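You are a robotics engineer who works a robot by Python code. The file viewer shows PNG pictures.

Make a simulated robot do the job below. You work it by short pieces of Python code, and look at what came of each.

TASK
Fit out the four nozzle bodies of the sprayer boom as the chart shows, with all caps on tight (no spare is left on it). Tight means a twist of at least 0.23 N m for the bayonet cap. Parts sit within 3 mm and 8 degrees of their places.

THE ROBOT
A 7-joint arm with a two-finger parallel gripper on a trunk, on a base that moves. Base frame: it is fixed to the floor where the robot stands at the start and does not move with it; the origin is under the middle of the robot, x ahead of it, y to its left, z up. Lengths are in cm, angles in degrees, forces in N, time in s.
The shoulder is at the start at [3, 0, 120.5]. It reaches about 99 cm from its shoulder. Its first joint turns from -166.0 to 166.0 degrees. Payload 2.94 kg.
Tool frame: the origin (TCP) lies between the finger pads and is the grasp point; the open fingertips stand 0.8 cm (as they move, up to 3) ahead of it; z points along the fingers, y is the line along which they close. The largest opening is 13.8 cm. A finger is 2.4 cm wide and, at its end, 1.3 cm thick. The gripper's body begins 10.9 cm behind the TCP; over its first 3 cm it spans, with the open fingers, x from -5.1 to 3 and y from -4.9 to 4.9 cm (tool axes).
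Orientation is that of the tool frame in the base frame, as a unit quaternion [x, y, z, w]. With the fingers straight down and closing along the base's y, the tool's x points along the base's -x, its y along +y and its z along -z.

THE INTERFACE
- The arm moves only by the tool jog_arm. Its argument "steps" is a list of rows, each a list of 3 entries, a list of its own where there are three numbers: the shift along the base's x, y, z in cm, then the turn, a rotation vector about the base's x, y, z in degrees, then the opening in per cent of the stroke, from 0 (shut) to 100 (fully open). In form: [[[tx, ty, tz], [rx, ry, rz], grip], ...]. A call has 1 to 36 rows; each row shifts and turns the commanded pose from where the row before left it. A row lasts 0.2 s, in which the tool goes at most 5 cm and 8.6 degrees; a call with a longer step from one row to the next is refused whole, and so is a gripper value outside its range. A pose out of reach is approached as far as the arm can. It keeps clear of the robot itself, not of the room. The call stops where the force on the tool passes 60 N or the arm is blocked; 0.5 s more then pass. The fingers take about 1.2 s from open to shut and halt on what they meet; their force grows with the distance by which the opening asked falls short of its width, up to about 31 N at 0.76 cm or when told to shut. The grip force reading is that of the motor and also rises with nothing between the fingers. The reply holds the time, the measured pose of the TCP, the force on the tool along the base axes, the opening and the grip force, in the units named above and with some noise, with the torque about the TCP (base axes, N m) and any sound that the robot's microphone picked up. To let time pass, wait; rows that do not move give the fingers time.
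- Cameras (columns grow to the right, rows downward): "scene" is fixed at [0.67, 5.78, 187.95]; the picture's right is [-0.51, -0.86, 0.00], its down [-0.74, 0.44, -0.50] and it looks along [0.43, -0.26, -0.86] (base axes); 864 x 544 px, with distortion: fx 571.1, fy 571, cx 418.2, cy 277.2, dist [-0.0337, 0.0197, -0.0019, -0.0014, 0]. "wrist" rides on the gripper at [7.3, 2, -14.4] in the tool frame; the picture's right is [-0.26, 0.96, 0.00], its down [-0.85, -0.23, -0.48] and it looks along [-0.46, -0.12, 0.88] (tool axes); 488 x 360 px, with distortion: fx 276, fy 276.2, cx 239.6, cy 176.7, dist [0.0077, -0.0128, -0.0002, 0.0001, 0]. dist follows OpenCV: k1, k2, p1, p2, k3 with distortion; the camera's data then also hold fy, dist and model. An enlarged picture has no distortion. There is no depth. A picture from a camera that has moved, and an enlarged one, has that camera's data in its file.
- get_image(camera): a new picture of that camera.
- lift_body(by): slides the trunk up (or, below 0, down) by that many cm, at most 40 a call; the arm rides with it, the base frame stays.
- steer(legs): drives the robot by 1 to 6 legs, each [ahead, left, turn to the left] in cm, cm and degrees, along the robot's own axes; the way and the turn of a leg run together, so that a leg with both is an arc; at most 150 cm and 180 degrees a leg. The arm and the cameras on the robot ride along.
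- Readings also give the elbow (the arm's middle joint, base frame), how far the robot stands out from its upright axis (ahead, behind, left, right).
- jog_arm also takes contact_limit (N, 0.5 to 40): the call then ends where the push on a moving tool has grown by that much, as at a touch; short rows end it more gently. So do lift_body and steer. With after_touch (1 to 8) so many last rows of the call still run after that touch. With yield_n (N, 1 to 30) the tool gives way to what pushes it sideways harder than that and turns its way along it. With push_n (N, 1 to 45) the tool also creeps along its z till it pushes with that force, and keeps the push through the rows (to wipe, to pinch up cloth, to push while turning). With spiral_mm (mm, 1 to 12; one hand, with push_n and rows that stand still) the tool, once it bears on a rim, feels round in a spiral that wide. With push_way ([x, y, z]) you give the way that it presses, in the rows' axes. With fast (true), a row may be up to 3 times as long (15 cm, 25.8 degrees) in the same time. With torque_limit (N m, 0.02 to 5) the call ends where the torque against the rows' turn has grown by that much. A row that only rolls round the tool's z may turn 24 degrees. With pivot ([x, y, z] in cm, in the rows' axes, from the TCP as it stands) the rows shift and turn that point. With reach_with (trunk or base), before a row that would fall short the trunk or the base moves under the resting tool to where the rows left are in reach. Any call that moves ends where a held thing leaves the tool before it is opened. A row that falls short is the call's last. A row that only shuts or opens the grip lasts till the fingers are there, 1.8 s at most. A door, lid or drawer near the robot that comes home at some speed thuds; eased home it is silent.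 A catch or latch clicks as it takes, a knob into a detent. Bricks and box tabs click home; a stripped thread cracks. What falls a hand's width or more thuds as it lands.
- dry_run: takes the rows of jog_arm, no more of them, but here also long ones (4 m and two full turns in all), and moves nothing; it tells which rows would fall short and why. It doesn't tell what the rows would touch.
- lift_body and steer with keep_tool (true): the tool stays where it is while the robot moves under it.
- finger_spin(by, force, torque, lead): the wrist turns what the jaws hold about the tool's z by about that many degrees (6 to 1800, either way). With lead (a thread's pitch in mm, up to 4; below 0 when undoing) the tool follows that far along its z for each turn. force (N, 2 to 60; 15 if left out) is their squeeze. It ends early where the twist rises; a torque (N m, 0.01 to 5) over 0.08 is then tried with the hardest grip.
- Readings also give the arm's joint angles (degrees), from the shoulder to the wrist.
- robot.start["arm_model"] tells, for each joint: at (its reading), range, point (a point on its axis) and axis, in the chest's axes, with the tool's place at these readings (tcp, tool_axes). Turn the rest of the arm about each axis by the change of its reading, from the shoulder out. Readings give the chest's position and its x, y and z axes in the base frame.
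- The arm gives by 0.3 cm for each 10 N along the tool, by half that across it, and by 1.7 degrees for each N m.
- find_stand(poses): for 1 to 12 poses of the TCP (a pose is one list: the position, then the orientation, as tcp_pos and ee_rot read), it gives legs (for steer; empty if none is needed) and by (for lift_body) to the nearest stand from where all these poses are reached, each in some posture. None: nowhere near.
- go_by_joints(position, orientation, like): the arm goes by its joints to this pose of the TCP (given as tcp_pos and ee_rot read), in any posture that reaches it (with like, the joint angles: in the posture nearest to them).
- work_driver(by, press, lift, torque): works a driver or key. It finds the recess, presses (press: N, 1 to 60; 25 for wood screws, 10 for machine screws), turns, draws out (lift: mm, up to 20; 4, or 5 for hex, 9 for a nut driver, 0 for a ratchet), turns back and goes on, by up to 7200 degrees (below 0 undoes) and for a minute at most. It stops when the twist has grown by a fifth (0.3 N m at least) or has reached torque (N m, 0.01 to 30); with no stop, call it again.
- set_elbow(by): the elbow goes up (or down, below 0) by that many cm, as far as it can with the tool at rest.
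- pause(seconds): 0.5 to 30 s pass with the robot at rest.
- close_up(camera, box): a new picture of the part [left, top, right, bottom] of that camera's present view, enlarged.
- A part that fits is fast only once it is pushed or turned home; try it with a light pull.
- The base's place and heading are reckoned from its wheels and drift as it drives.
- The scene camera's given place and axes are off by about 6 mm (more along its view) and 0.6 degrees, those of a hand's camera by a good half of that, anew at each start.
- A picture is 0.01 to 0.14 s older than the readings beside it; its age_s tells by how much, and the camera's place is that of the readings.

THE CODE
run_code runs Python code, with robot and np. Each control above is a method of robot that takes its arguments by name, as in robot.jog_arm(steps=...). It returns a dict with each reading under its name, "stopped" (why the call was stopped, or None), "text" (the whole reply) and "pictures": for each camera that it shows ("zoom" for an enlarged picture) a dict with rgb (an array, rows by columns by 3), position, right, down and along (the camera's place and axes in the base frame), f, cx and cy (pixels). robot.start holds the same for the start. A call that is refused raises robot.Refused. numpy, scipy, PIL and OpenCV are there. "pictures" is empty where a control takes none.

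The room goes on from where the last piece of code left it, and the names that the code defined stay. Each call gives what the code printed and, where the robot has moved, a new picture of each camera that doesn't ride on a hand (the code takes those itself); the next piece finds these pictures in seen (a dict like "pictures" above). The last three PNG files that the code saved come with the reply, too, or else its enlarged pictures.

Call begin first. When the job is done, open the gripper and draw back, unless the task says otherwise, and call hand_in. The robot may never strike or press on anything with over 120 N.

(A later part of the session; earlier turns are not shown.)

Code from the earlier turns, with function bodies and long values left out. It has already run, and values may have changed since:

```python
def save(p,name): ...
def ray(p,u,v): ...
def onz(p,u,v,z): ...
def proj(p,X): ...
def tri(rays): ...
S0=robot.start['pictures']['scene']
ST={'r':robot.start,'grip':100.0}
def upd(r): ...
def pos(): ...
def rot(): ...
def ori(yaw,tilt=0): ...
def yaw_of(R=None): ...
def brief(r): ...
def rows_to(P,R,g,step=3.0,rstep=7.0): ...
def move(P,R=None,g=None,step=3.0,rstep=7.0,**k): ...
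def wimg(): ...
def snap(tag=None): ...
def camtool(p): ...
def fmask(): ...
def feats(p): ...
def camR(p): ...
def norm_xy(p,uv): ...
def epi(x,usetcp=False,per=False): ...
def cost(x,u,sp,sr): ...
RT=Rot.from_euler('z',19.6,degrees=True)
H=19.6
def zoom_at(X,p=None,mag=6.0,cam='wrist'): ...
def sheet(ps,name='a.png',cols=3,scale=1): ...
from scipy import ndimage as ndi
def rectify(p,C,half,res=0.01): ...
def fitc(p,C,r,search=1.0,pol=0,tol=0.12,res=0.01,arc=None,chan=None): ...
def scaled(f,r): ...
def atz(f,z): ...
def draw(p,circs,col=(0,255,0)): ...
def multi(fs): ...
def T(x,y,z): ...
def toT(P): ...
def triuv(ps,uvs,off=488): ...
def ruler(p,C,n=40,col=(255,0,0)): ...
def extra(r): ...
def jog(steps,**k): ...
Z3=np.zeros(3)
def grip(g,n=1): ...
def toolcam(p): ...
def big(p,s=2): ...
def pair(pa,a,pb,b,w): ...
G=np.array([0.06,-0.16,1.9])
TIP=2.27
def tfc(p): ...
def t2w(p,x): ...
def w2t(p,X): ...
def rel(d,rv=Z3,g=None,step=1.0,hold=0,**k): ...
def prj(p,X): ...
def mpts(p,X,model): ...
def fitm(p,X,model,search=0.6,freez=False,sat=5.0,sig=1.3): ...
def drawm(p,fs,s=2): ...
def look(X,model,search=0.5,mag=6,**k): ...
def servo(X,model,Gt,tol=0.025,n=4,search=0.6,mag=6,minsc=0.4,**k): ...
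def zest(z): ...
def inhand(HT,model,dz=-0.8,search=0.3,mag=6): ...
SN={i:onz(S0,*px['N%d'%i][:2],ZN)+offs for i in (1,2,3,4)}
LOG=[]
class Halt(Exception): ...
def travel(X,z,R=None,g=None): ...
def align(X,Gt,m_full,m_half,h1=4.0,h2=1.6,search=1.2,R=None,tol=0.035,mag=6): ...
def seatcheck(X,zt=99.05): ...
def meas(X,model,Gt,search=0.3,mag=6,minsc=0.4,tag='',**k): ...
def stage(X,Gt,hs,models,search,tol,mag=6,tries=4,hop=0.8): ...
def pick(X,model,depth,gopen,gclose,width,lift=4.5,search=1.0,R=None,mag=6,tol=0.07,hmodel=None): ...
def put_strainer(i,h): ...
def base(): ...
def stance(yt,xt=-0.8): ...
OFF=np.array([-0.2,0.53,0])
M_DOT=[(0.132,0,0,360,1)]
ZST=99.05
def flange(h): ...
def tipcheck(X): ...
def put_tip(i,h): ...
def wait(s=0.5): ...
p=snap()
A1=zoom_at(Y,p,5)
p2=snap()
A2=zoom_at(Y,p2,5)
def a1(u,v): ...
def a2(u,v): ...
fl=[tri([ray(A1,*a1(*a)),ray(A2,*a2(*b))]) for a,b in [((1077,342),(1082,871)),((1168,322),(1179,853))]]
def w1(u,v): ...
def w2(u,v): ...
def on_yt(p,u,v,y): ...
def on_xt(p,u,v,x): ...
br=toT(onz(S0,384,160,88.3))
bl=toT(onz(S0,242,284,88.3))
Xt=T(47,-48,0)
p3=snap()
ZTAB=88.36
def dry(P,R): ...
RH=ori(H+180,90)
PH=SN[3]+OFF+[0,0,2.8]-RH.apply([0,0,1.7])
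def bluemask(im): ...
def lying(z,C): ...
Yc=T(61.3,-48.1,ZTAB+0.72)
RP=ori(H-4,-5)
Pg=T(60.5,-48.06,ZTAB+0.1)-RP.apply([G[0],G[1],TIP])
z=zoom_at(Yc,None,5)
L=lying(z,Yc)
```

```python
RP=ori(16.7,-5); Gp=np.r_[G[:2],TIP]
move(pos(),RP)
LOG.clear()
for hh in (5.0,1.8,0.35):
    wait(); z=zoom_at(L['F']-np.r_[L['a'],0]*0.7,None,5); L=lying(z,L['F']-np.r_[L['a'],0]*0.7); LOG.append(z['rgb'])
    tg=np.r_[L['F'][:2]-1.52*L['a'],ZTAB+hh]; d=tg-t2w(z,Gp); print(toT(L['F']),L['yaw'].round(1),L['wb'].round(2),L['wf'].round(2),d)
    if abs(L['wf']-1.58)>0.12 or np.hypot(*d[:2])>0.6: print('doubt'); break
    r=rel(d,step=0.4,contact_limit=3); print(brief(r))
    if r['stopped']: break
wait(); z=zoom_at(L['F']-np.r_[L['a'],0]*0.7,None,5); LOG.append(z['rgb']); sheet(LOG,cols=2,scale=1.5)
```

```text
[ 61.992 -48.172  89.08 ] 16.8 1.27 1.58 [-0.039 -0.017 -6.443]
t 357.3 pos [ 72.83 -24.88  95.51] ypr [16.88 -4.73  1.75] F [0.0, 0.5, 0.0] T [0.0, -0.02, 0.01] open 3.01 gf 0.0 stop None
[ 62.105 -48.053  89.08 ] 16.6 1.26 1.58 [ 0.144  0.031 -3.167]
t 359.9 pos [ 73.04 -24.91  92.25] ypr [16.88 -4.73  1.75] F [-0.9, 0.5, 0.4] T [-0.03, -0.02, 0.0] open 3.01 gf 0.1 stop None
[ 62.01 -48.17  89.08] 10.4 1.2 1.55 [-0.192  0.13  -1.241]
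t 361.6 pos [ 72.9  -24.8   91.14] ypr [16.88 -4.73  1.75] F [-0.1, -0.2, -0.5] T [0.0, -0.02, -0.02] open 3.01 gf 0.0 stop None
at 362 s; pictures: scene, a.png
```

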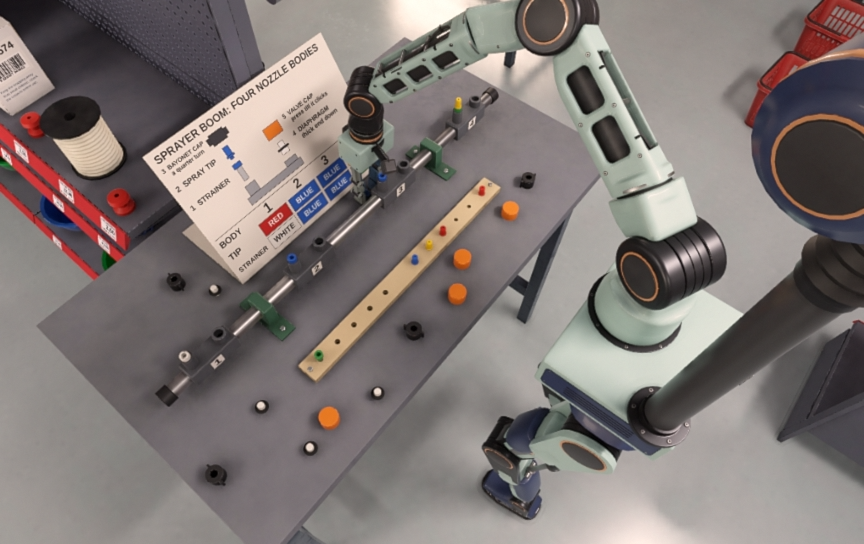

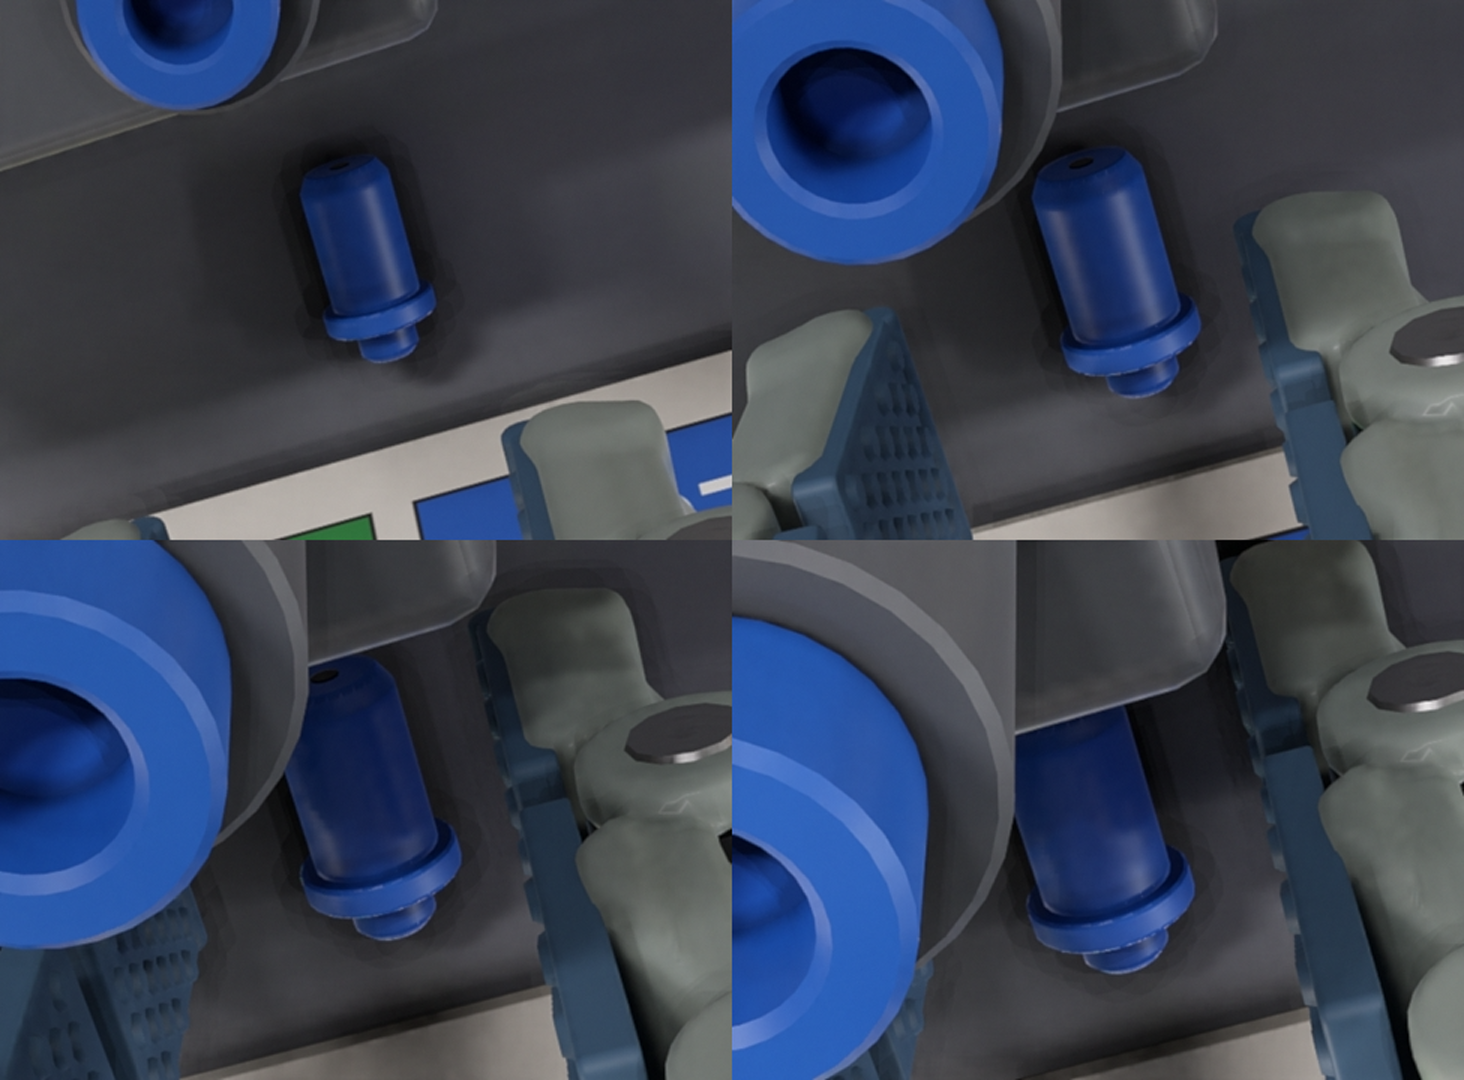

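```python
a=np.array([np.cos(np.radians(16.7)),np.sin(np.radians(16.7)),0])
e1=onz(z,(1030-732)/1.5,(922-540)/1.5,ZTAB+0.75); e2=onz(z,(1194-732)/1.5,(880-540)/1.5,ZTAB+0.75); Fc=(e1+e2)/2; print(toT(Fc),np.linalg.norm(e1-e2),w2t(z,Fc))
d=np.r_[(Fc-1.52*a)[:2],ZTAB]-t2w(z,Gp); print(d)
r=rel([d[0],d[1],-0.1],step=0.1,contact_limit=3)
r=rel([0,0,-0.6],step=0.06,contact_limit=2.5); print(brief(r))
rel([0,0,0.06]); r=wait(); print(r['mean force'])
z=zoom_at(Fc-a*0.7,None,5); b=z['rgb']
grip(13); r=wait(); print(brief(r)); z=zoom_at(Fc-a*0.7,None,5); c=z['rgb']
grip(3.5); r=wait(); print(brief(r),r['mean force']); z=zoom_at(Fc-a*0.7,None,5)
sheet([b,c,z],cols=3,scale=1.3)
```

```text
[ 62.242 -48.237  89.11 ] 1.5711259694261284 [-1.577 -0.284  2.228]
[ 0.137 -0.085 -0.563]
  NOTE: ["stopped in row 2: the force on the tool changed by as much as was asked; the commanded pose now lies on the row's line, as far along as the tool got"]
t 363.7 pos [ 72.95 -24.98  90.97] ypr [16.88 -4.73  1.75] F [0.8, -0.2, 0.2] T [-0.01, -0.02, -0.04] open 3.00 gf 0.0 stop stopped in row 2: the force on the tool changed by as much as was asked; the commanded pose now lies on the row's line, as far along as the tool got
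[-0.11, -0.06, 0.54]
t 365.5 pos [ 72.98 -24.99  90.98] ypr [16.88 -4.73  1.75] F [0.0, -0.7, 0.4] T [-0.02, -0.01, -0.04] open 1.77 gf 0.1 stop None
t 366.8 pos [ 72.99 -24.98  90.98] ypr [16.88 -4.73  1.75] F [0.5, 0.4, 0.0] T [0.02, 0.0, -0.01] open 1.18 gf 21.0 stop None [0.38, 0.07, 0.16]
at 367 s; pictures: scene, a.png
```

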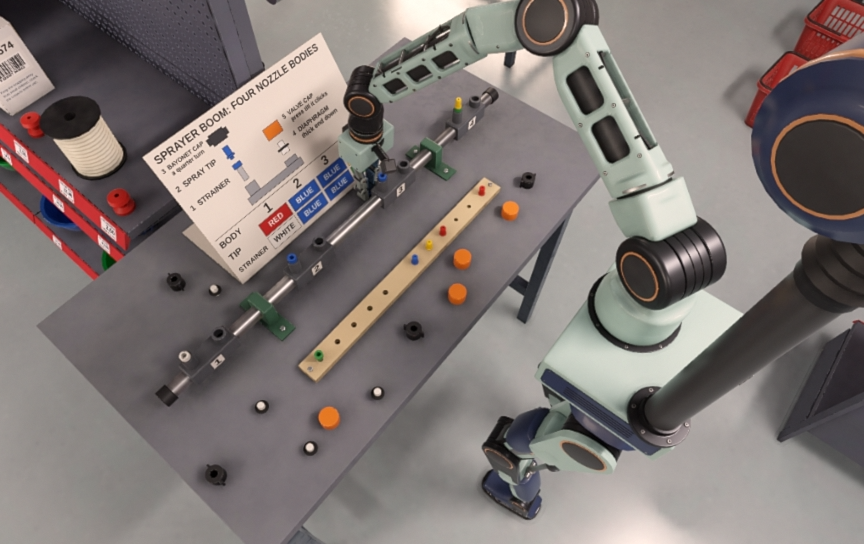

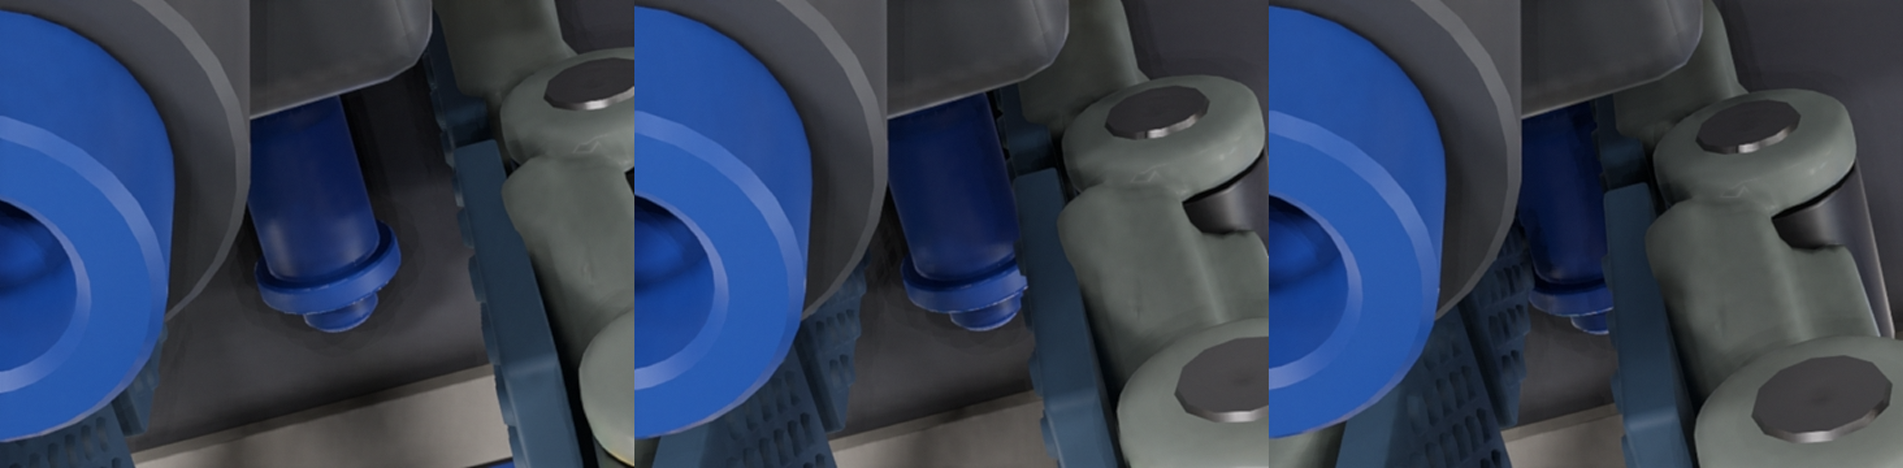

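```python
r=rel([0,0,1.0],step=0.2); r=wait(); print(brief(r))
r=rel([0,0,14],step=1.0); r=wait(); print(brief(r))
p=snap(); z=zoom_at(t2w(p,[-0.7,-0.18,1.9]),p,6); HZ=z
sheet([z,p],cols=2,scale=2)
```

```text
t 368.6 pos [ 73.14 -24.8   92.13] ypr [16.88 -4.73  1.75] F [-0.2, -0.2, -0.7] T [0.02, -0.02, 0.0] open 1.18 gf 21.2 stop None
t 372.4 pos [ 73.02 -24.96 106.17] ypr [16.89 -4.84  1.76] F [-0.5, 0.2, 0.2] T [0.01, 0.01, 0.0] open 1.18 gf 21.1 stop None
at 373 s; pictures: scene, a.png
```

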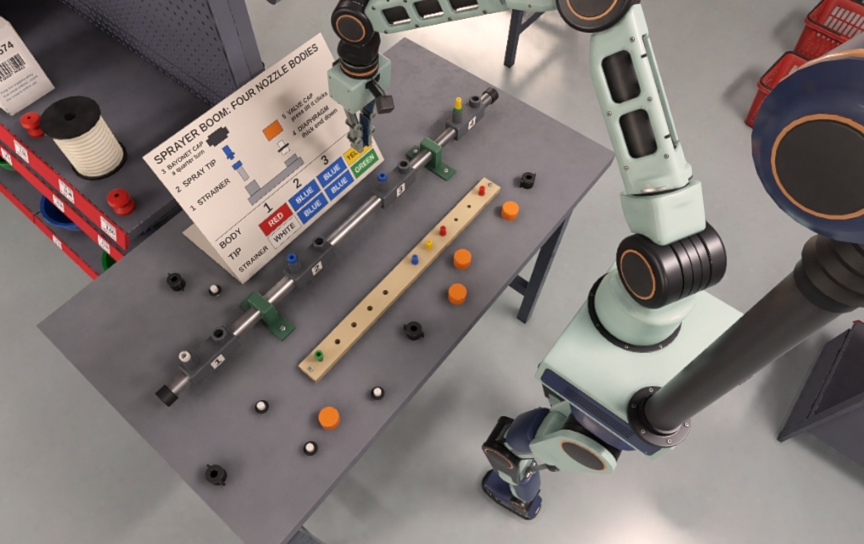

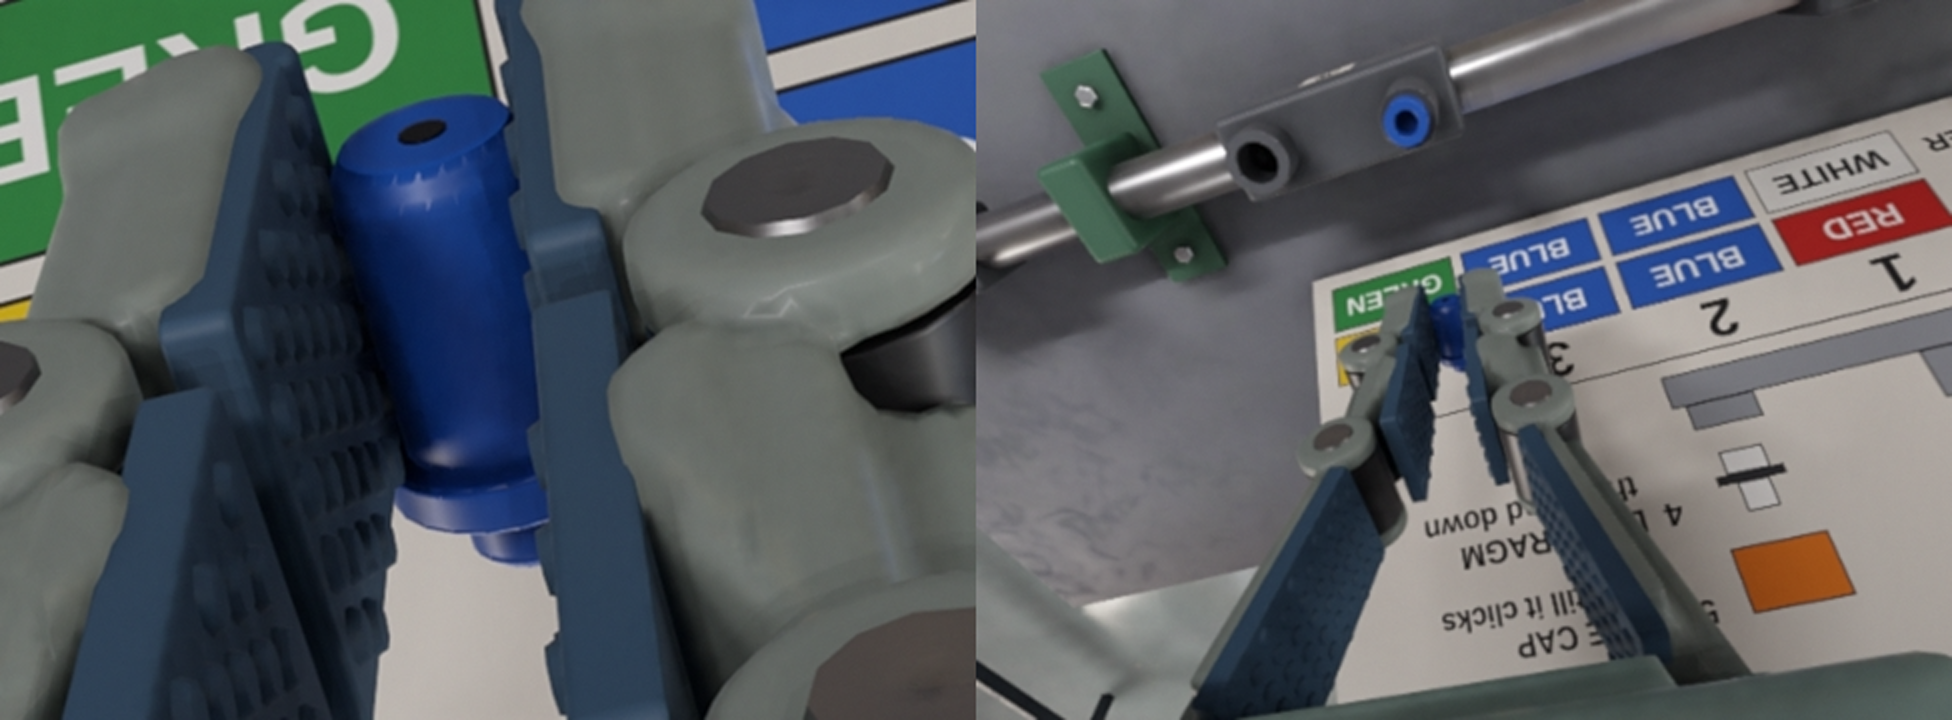

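```python
r=move(T(50,-48,112),RP); r=move(T(48,-48,118),ori(H)); print(r['text'])
def fmt(rows): return [[list(map(float,a)),list(map(float,b)),float(g)] for a,b,g in rows]
ydir=RT.apply([0,1,0]); g=ST['grip']
for sgn in (1,-1):
    rows=[[Z3,[0,0,sgn*20],g]]*9+[[Z3,-ydir*10,g]]*9+[[T(5.5,0,-10)/2,Z3,g]]*2+[[[0,0,-6],Z3,g]]
    print(sgn,robot.dry_run(steps=fmt(rows))['text'])
```

```text
time_s: 375.1
tcp_pos: [61.31, -29.31, 118.14]
ee_rot: [-0.17, 0.985, -0.002, 0.001]
contact_force: [0.7, 0.0, -0.7]
wrist_torque: [-0.02, 0.0, -0.02]
opening: 1.18
grip_force: 21.4
joint angles: [45.7, 22.0, 57.1, 97.2, -19.6, 71.3, 16.1]
elbow: [32.81, -47.97, 153.38]
joints allow a turn about the tool's z of: [170.0, -220.0]
trunk travel left (down, up): [-42.6, 2.8]
robot x, y, heading: [14.8, -45.27, 19.5]
stands out: [54.1, 28.3, 28.3, 28.3]
chest position: [15.03, -45.2, 120.57]
chest axes: [[0.9412, 0.3379, -0.0002], [-0.3379, 0.9412, -0.0001], [0.0001, 0.0001, 1.0]]
1 would fall short: row 15, 16, 17, 18, 19, 20, 21 (row 15: joint 4 at its end (1 is at the shoulder); short by 0.1 cm and 4.0 degrees; another posture of the arm reaches the last pose; with reach_with the robot looks for a place from which the rows are in reach)
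-1 would fall short: row 15, 16, 17, 18, 19, 20, 21 (row 15: joint 4 at its end (1 is at the shoulder); short by 0.1 cm and 4.0 degrees; another posture of the arm reaches the last pose; with reach_with the robot looks for a place from which the rows are in reach)
at 375 s; pictures: scene
```

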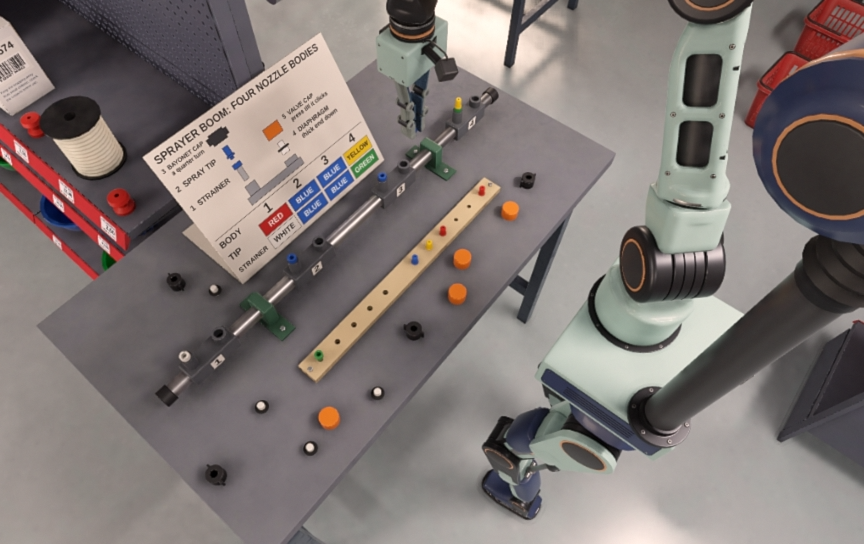

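```python
print('cabinet foot',toT(onz(S0,780,440,0)),'crate',toT(onz(S0,812,160,0)))
r=upd(robot.steer(legs=[[-15.0,0,0]])); print(base(),extra(r)); wait(1)
r=move(T(40,-48,116),ori(H)); print(brief(r))
for sgn in (1,-1):
    rows=[[Z3,[0,0,sgn*20],g]]*9+[[T(8,0,-4)/9,-ydir*10,g]]*9+[[T(5.5,0,-4)/2,Z3,g]]*2+[[[0,0,-6],Z3,g]]
    print(sgn,robot.dry_run(steps=fmt(rows))['text'])
```

```text
cabinet foot [ -60.166 -106.999    0.   ] crate [ -23.951 -234.754    0.   ]
(array([-15.981, -47.682]), 19.8) []
t 379.3 pos [ 53.91 -31.7  116.3 ] ypr [19.7  -0.25 -0.07] F [0.0, 0.4, -0.7] T [-0.01, 0.01, 0.0] open 1.18 gf 21.0 stop None
1 every row is in reach
-1 every row is in reach
at 379 s; pictures: scene
```

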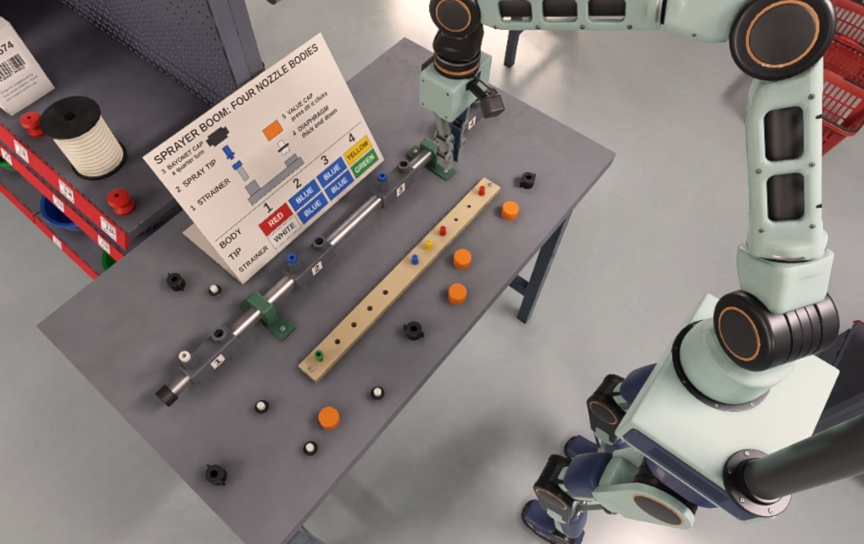

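```python
r=jog([[Z3,[0,0,7.5],g]]*24); print(brief(r),r['joint angles'])
r=jog([[T(8,0,-4)/18,-ydir*5,g]]*18); print(brief(r),r['joint angles'],r['elbow'])
r=move(T(51,-48,107),RH,step=1.5); print(brief(r),r['joint angles'],r['elbow'],(rot()*RH.inv()).as_rotvec(degrees=True))
p=snap(); XS=np.r_[(SN[3]+OFF)[:2],ZST]; z=zoom_at(XS,p,4); zh=zoom_at(t2w(p,[-0.7,-0.18,1.9]),p,6)
sheet([p,z,zh],cols=3,scale=1.3)
```

```text
t 384.5 pos [ 53.8  -31.97 116.2 ] ypr [-160.19    0.13    0.09] F [-0.4, -0.5, -0.1] T [-0.04, 0.0, 0.0] open 1.18 gf 21.2 stop None [46.4, 55.2, 86.2, 83.3, -54.8, 90.7, -144.0]
t 390.3 pos [ 61.38 -29.24 112.18] ypr [-89.29 -70.29  90.71] F [-0.4, 0.1, 0.3] T [0.02, 0.01, 0.02] open 1.18 gf 21.1 stop None [-33.8, 48.0, -37.9, 132.7, 6.0, -81.2, -153.6] [22.51, -26.98, 142.31]
t 391.8 pos [ 64.14 -28.01 106.94] ypr [-91.66 -70.28  88.34] F [-1.1, 0.1, 0.5] T [-0.02, 0.01, 0.0] open 1.18 gf 21.1 stop None [-31.2, 57.2, -34.6, 124.8, 9.4, -81.2, -152.3] [25.27, -25.85, 137.82] [-0.097  0.559  0.111]
at 392 s; pictures: scene, a.png
```

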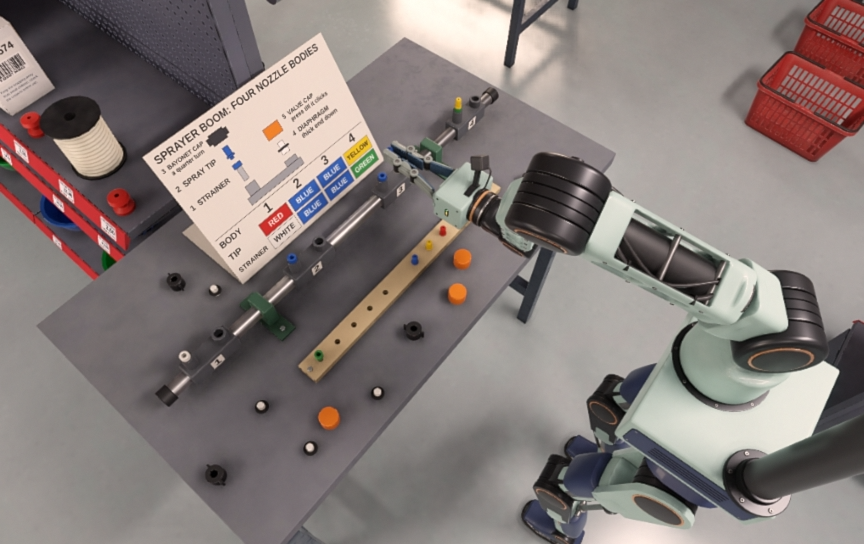

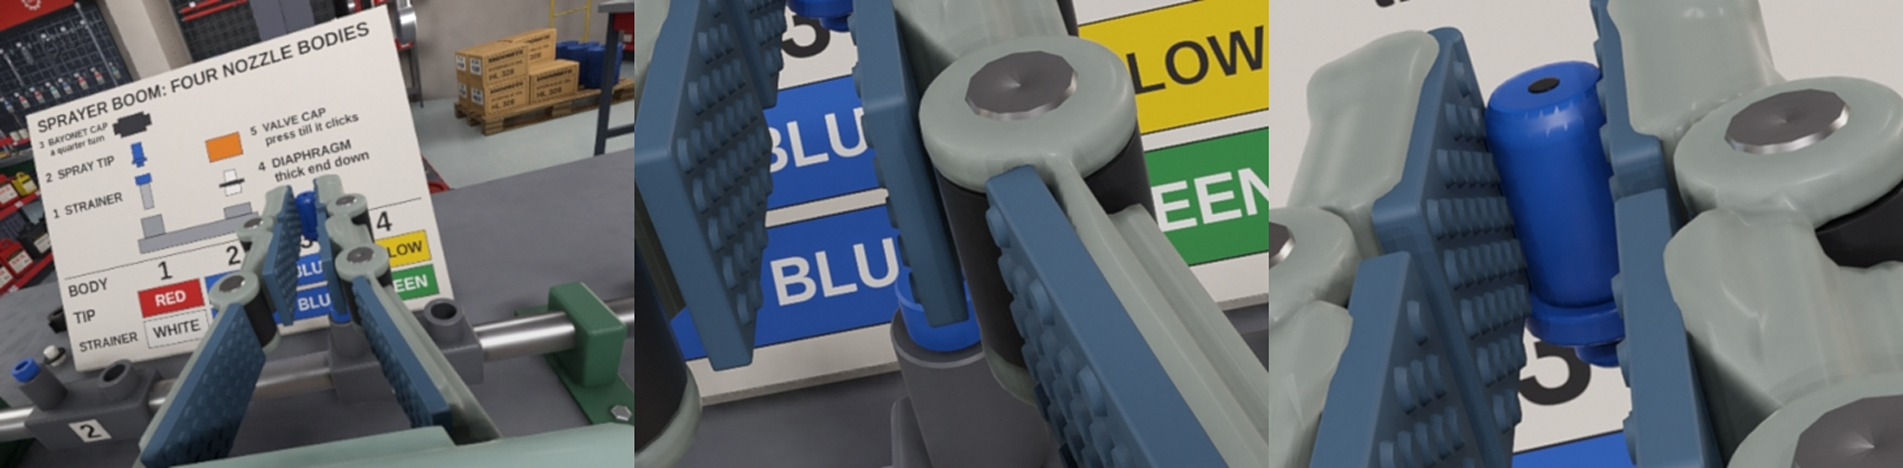

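```python
M_LY=[(0.132,0,0,360,1),(0.5,0,-70,80,0),(0.755,-2.12,125,195,0),(0.33,-2.62,125,190,0)]
for zt in (1.8,2.0,2.2):
    o,w=ray(zh,(1544-1269)/1.3,85/1.3); P,Rt=tfc(zh); ot=Rt.inv().apply(o-P); wt=Rt.inv().apply(w); hd=ot+wt*(zt-ot[2])/wt[2]
    f=fitm(zh,t2w(zh,hd),M_DOT,0.1); f2=fitm(zh,f['C'],M_LY,0.02); print(zt,w2t(zh,f['C']),f['off'],f2['off'])
    if zt==2.0: im0=drawm(zh,dict(f,model=M_LY),2)
VS3=[]
for q in [(53,-51.5,104),(50,-43,104),(53.5,-43,109)]:
    r=move(T(*q),RH,step=1.5); p=snap(); z=zoom_at(XS,p,5); VS3.append(z)
sheet([im0]+[big(z) for z in VS3],cols=2)
```

```text
1.8 [ 0.76  -0.139  1.797] [(np.float64(0.003), 1.0)] [(np.float64(0.002), 1.0), (np.float64(-0.026), 0.0), (None, 0.0), (None, 0.06)]
2.0 [ 0.68  -0.165  1.997] [(np.float64(0.003), 1.0)] [(np.float64(0.003), 1.0), (np.float64(-0.025), 0.0), (np.float64(-0.013), 0.5), (np.float64(-0.015), 0.71)]
2.2 [ 0.6   -0.191  2.197] [(np.float64(0.004), 1.0)] [(np.float64(0.002), 1.0), (np.float64(-0.019), 0.03), (np.float64(0.003), 0.67), (np.float64(0.004), 0.65)]
at 398 s; pictures: scene, a.png
```

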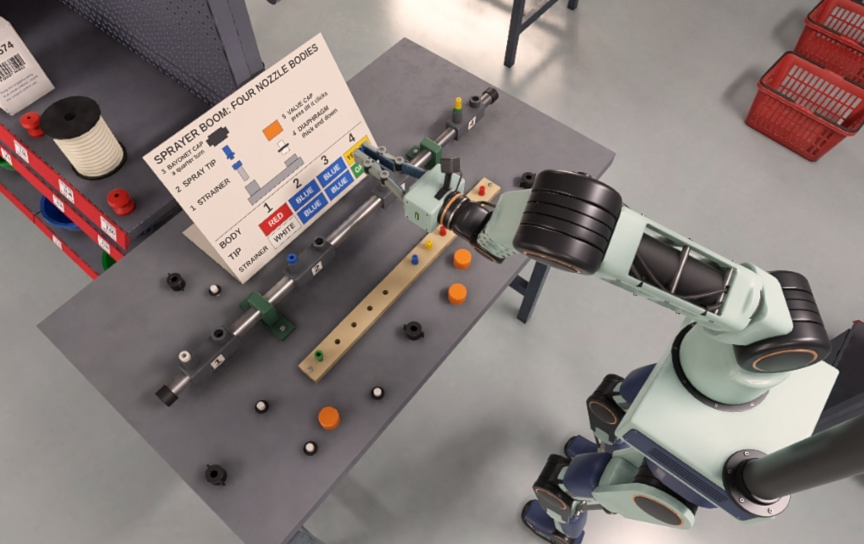

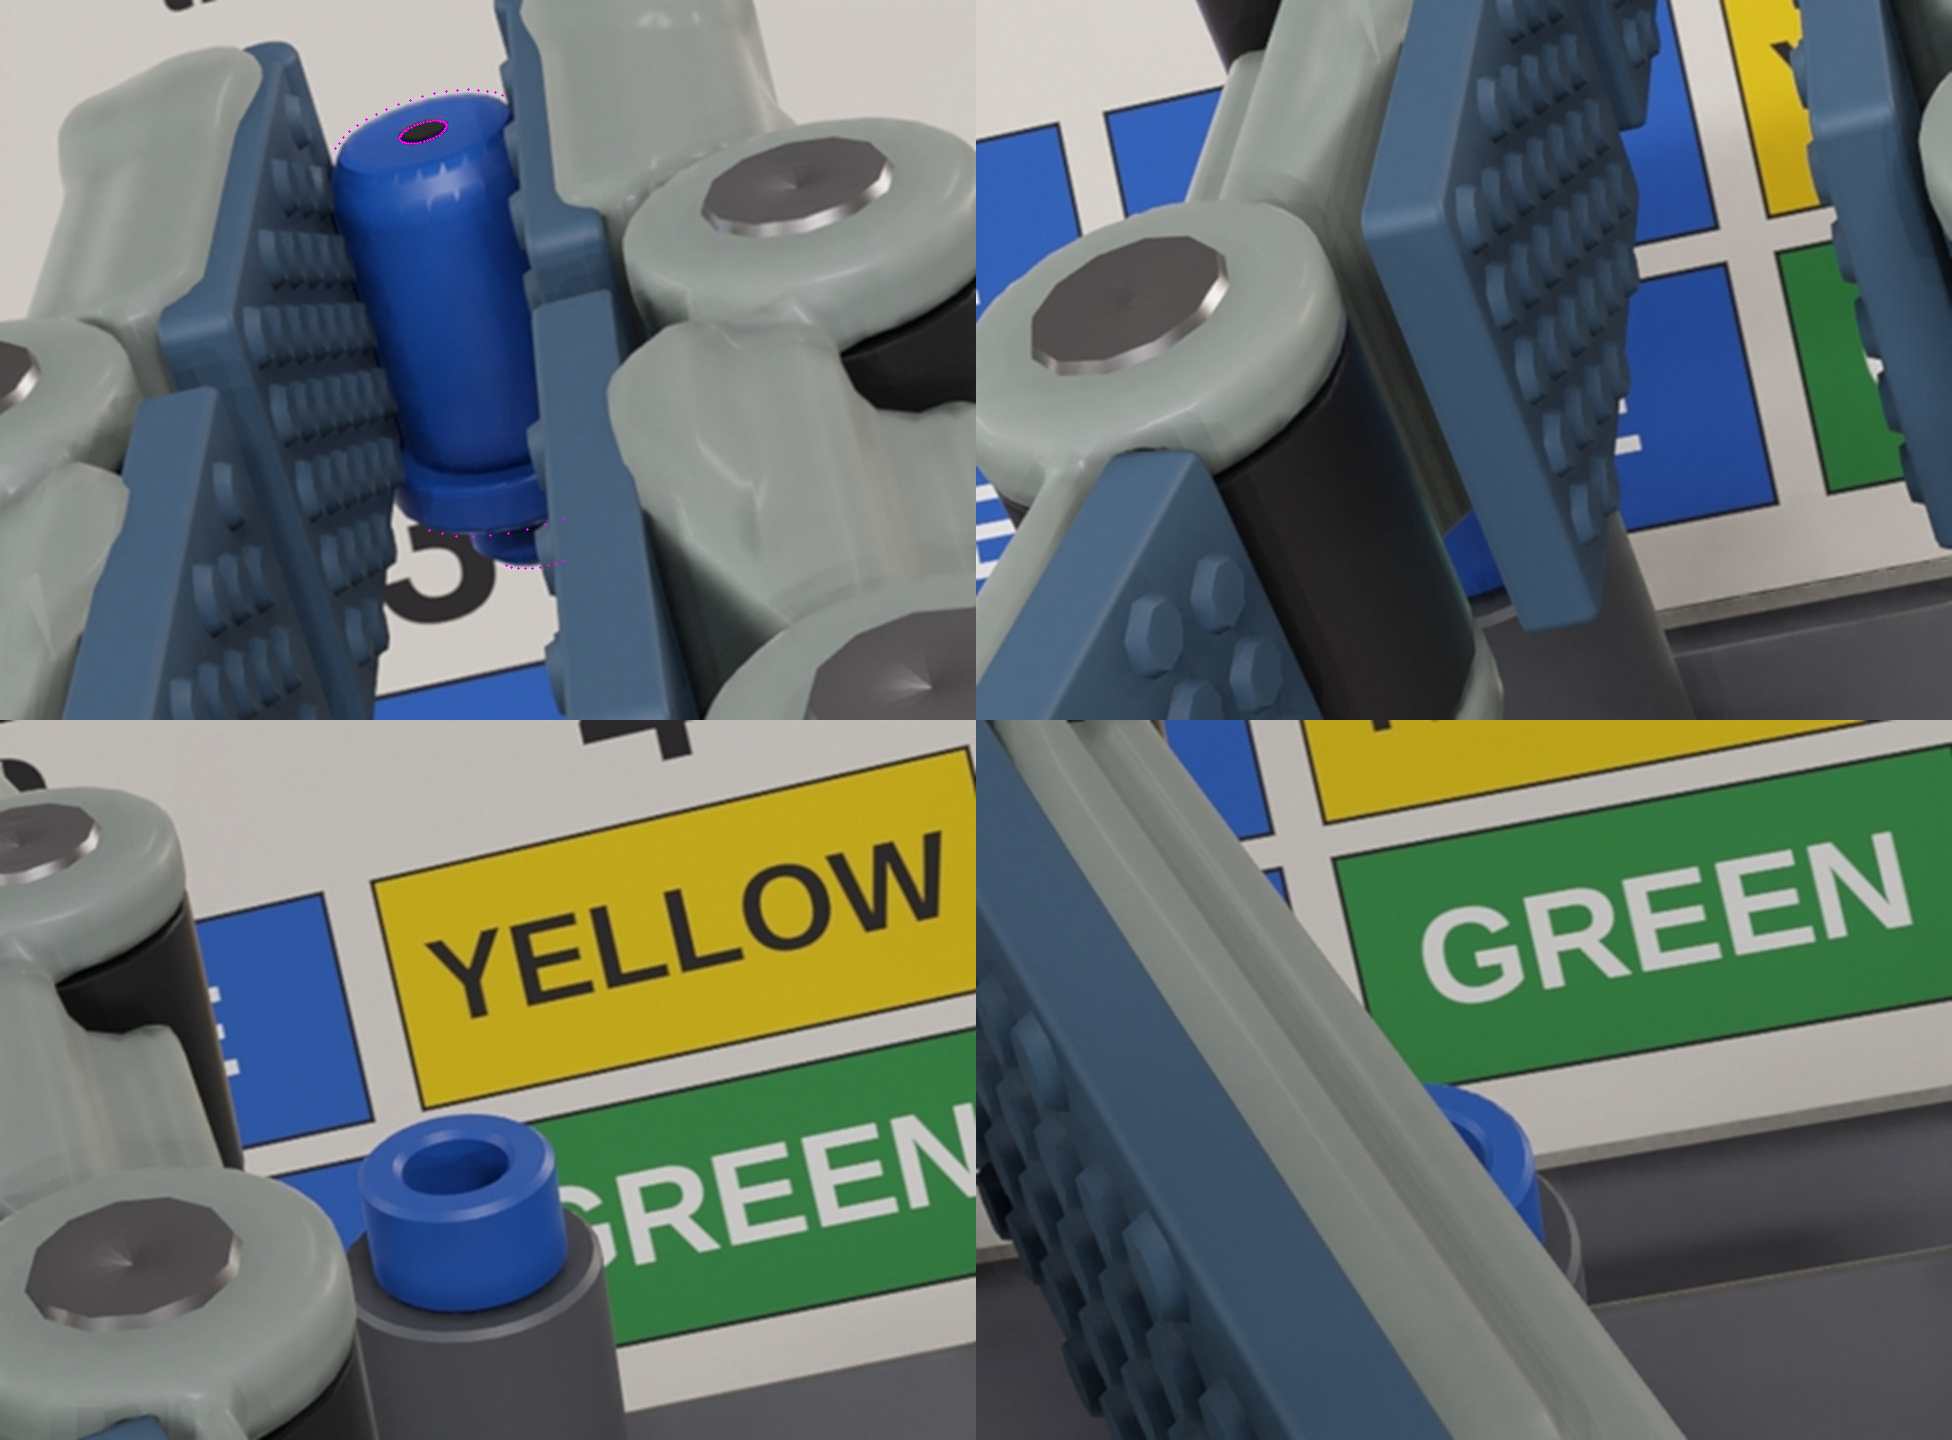

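```python
M_STRs=[(0.422,-0.03,0,360,1),(0.745,0,-70,70,0),(0.79,-0.95,110,250,0)]
VS4=[VS3[1]]
for q in [(53.3,-42,103),(53.3,-55,103),(48,-54.5,102.5)]:
    r=move(T(*q),RH,step=1.5); p=snap(); z=zoom_at(XS,p,5); VS4.append(z)
fs=[fitm(z,XS,M_STRs,1.0) for z in VS4]
for z,f in zip(VS4,fs):
    f2=fitm(z,f['C'],M_STRs,0.03,freez=True); print(toT(f['C']),'%.2f'%f['score'],f['off'],'free',toT(f2['C']))
X,e=tri([(f['cam'],(f['C']-f['cam'])/np.linalg.norm(f['C']-f['cam'])) for f in fs]); print(toT(X),np.round(e,3))
sheet([drawm(z,f,1) for z,f in zip(VS4,fs)],cols=4)
```

```text
[ 54.55  -47.678  99.05 ] 0.34 [(np.float64(0.005), 0.16), (np.float64(0.007), 0.46), (np.float64(0.01), 0.31)] free [ 54.116 -47.616  99.316]
[ 54.649 -47.402  99.05 ] 0.89 [(np.float64(-0.009), 1.0), (np.float64(-0.004), 0.91), (np.float64(-0.025), 0.17)] free [ 54.952 -47.462  98.829]
[ 55.161 -47.497  99.05 ] 0.31 [(np.float64(-0.0), 0.36), (np.float64(0.027), 0.11), (np.float64(0.0), 0.26)] free [ 55.045 -47.565  99.133]
[ 55.862 -47.272  99.05 ] 0.26 [(np.float64(0.033), 0.08), (np.float64(-0.026), 0.06), (np.float64(-0.01), 0.66)] free [ 56.827 -46.896  98.547]
[ 54.833 -47.598  99.157] [0.262 0.265 0.109 0.345]
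at 405 s; pictures: scene, a.png
```

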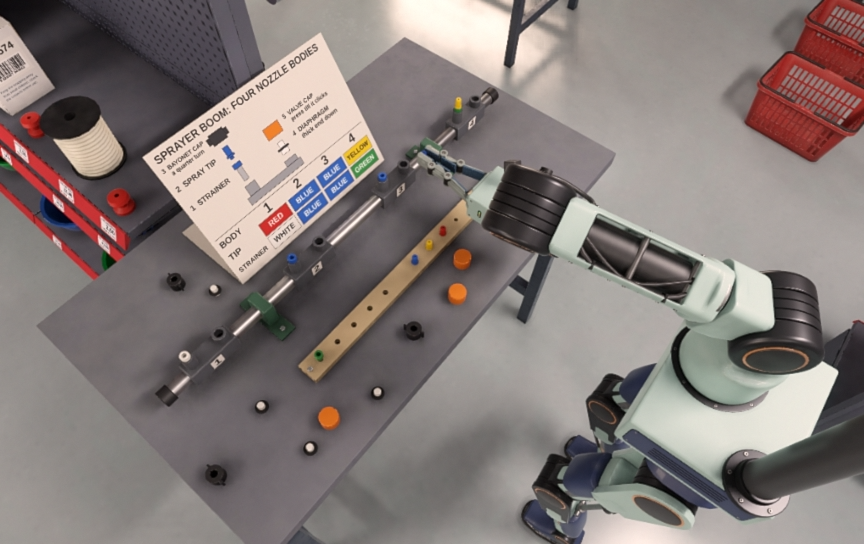

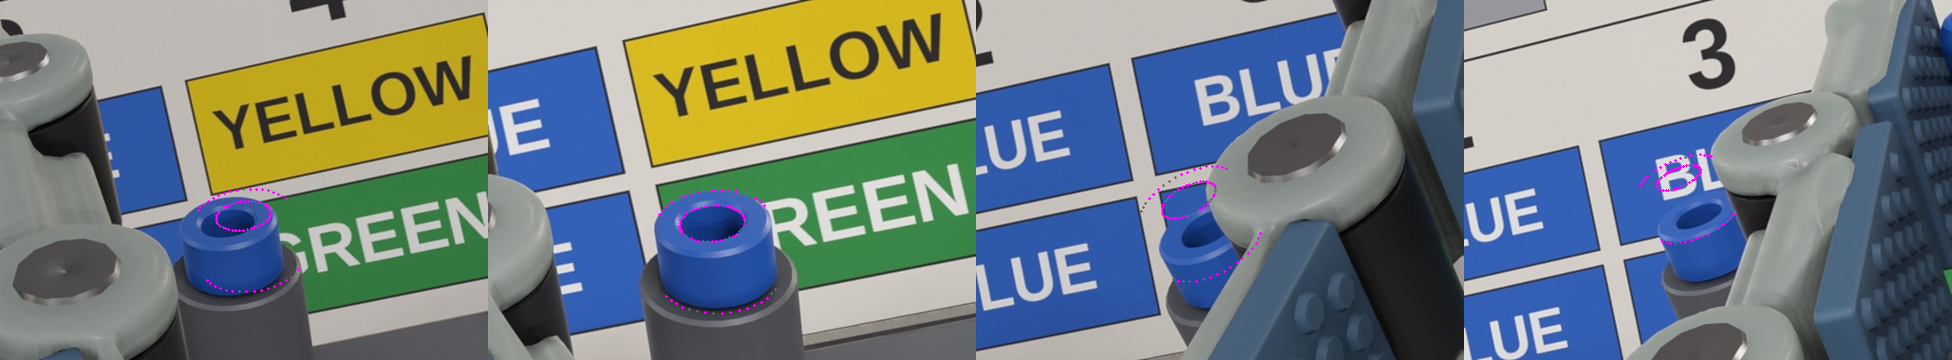

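```python
uv=[(235,222),(712-488,223),(1207-976,229),(1699-1464,215)]
X,e=tri([ray(z,*q) for z,q in zip(VS4,uv)]); print(toT(X),np.round(e,3))
fs=[fitm(z,onz(z,*q,X[2]),M_STRs,0.25) for z,q in zip(VS4,uv)]
for z,f in zip(VS4,fs):
    f2=fitm(z,f['C'],M_STRs,0.03,freez=True); print(toT(f['C']),'%.2f'%f['score'],f['off'],'free',toT(f2['C']), toT(z['tcp']),toT(tfc(z)[0]))
X,e=tri([(f['cam'],(f['C']-f['cam'])/np.linalg.norm(f['C']-f['cam'])) for f in fs]); print(toT(X),np.round(e,3))
sheet([drawm(z,f,2) for z,f in zip(VS4,fs)],cols=2)
```

```text
[ 55.207 -47.584  98.497] [0.049 0.103 0.102 0.031]
[ 55.308 -47.512  98.497] 0.94 [(np.float64(0.002), 0.97), (np.float64(0.002), 0.86), (np.float64(-0.015), 1.0)] free [ 55.45  -47.53   98.406] [ 49.989 -42.979 103.77 ] [ 50.021 -43.007 103.86 ]
[ 55.424 -47.558  98.497] 0.93 [(np.float64(0.008), 0.91), (np.float64(0.013), 0.91), (np.float64(-0.006), 1.0)] free [ 55.447 -47.563  98.479] [ 53.256 -42.062 103.05 ] [ 53.261 -42.082 103.152]
[ 55.115 -47.59   98.497] 0.42 [(np.float64(-0.002), 0.6), (np.float64(0.002), 0.2), (np.float64(-0.022), 0.23)] free [ 55.539 -47.327  98.186] [ 53.156 -55.072 103.19 ] [ 53.05  -55.124 103.053]
[ 55.258 -47.58   98.497] 0.72 [(np.float64(-0.007), 1.0), (np.float64(0.007), 0.54), (np.float64(-0.019), 0.63)] free [ 55.595 -47.438  98.32 ] [ 48.087 -54.403 102.45 ] [ 48.147 -54.371 102.294]
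[ 55.312 -47.532  98.475] [0.024 0.085 0.099 0.026]
at 405 s; pictures: a.png
```

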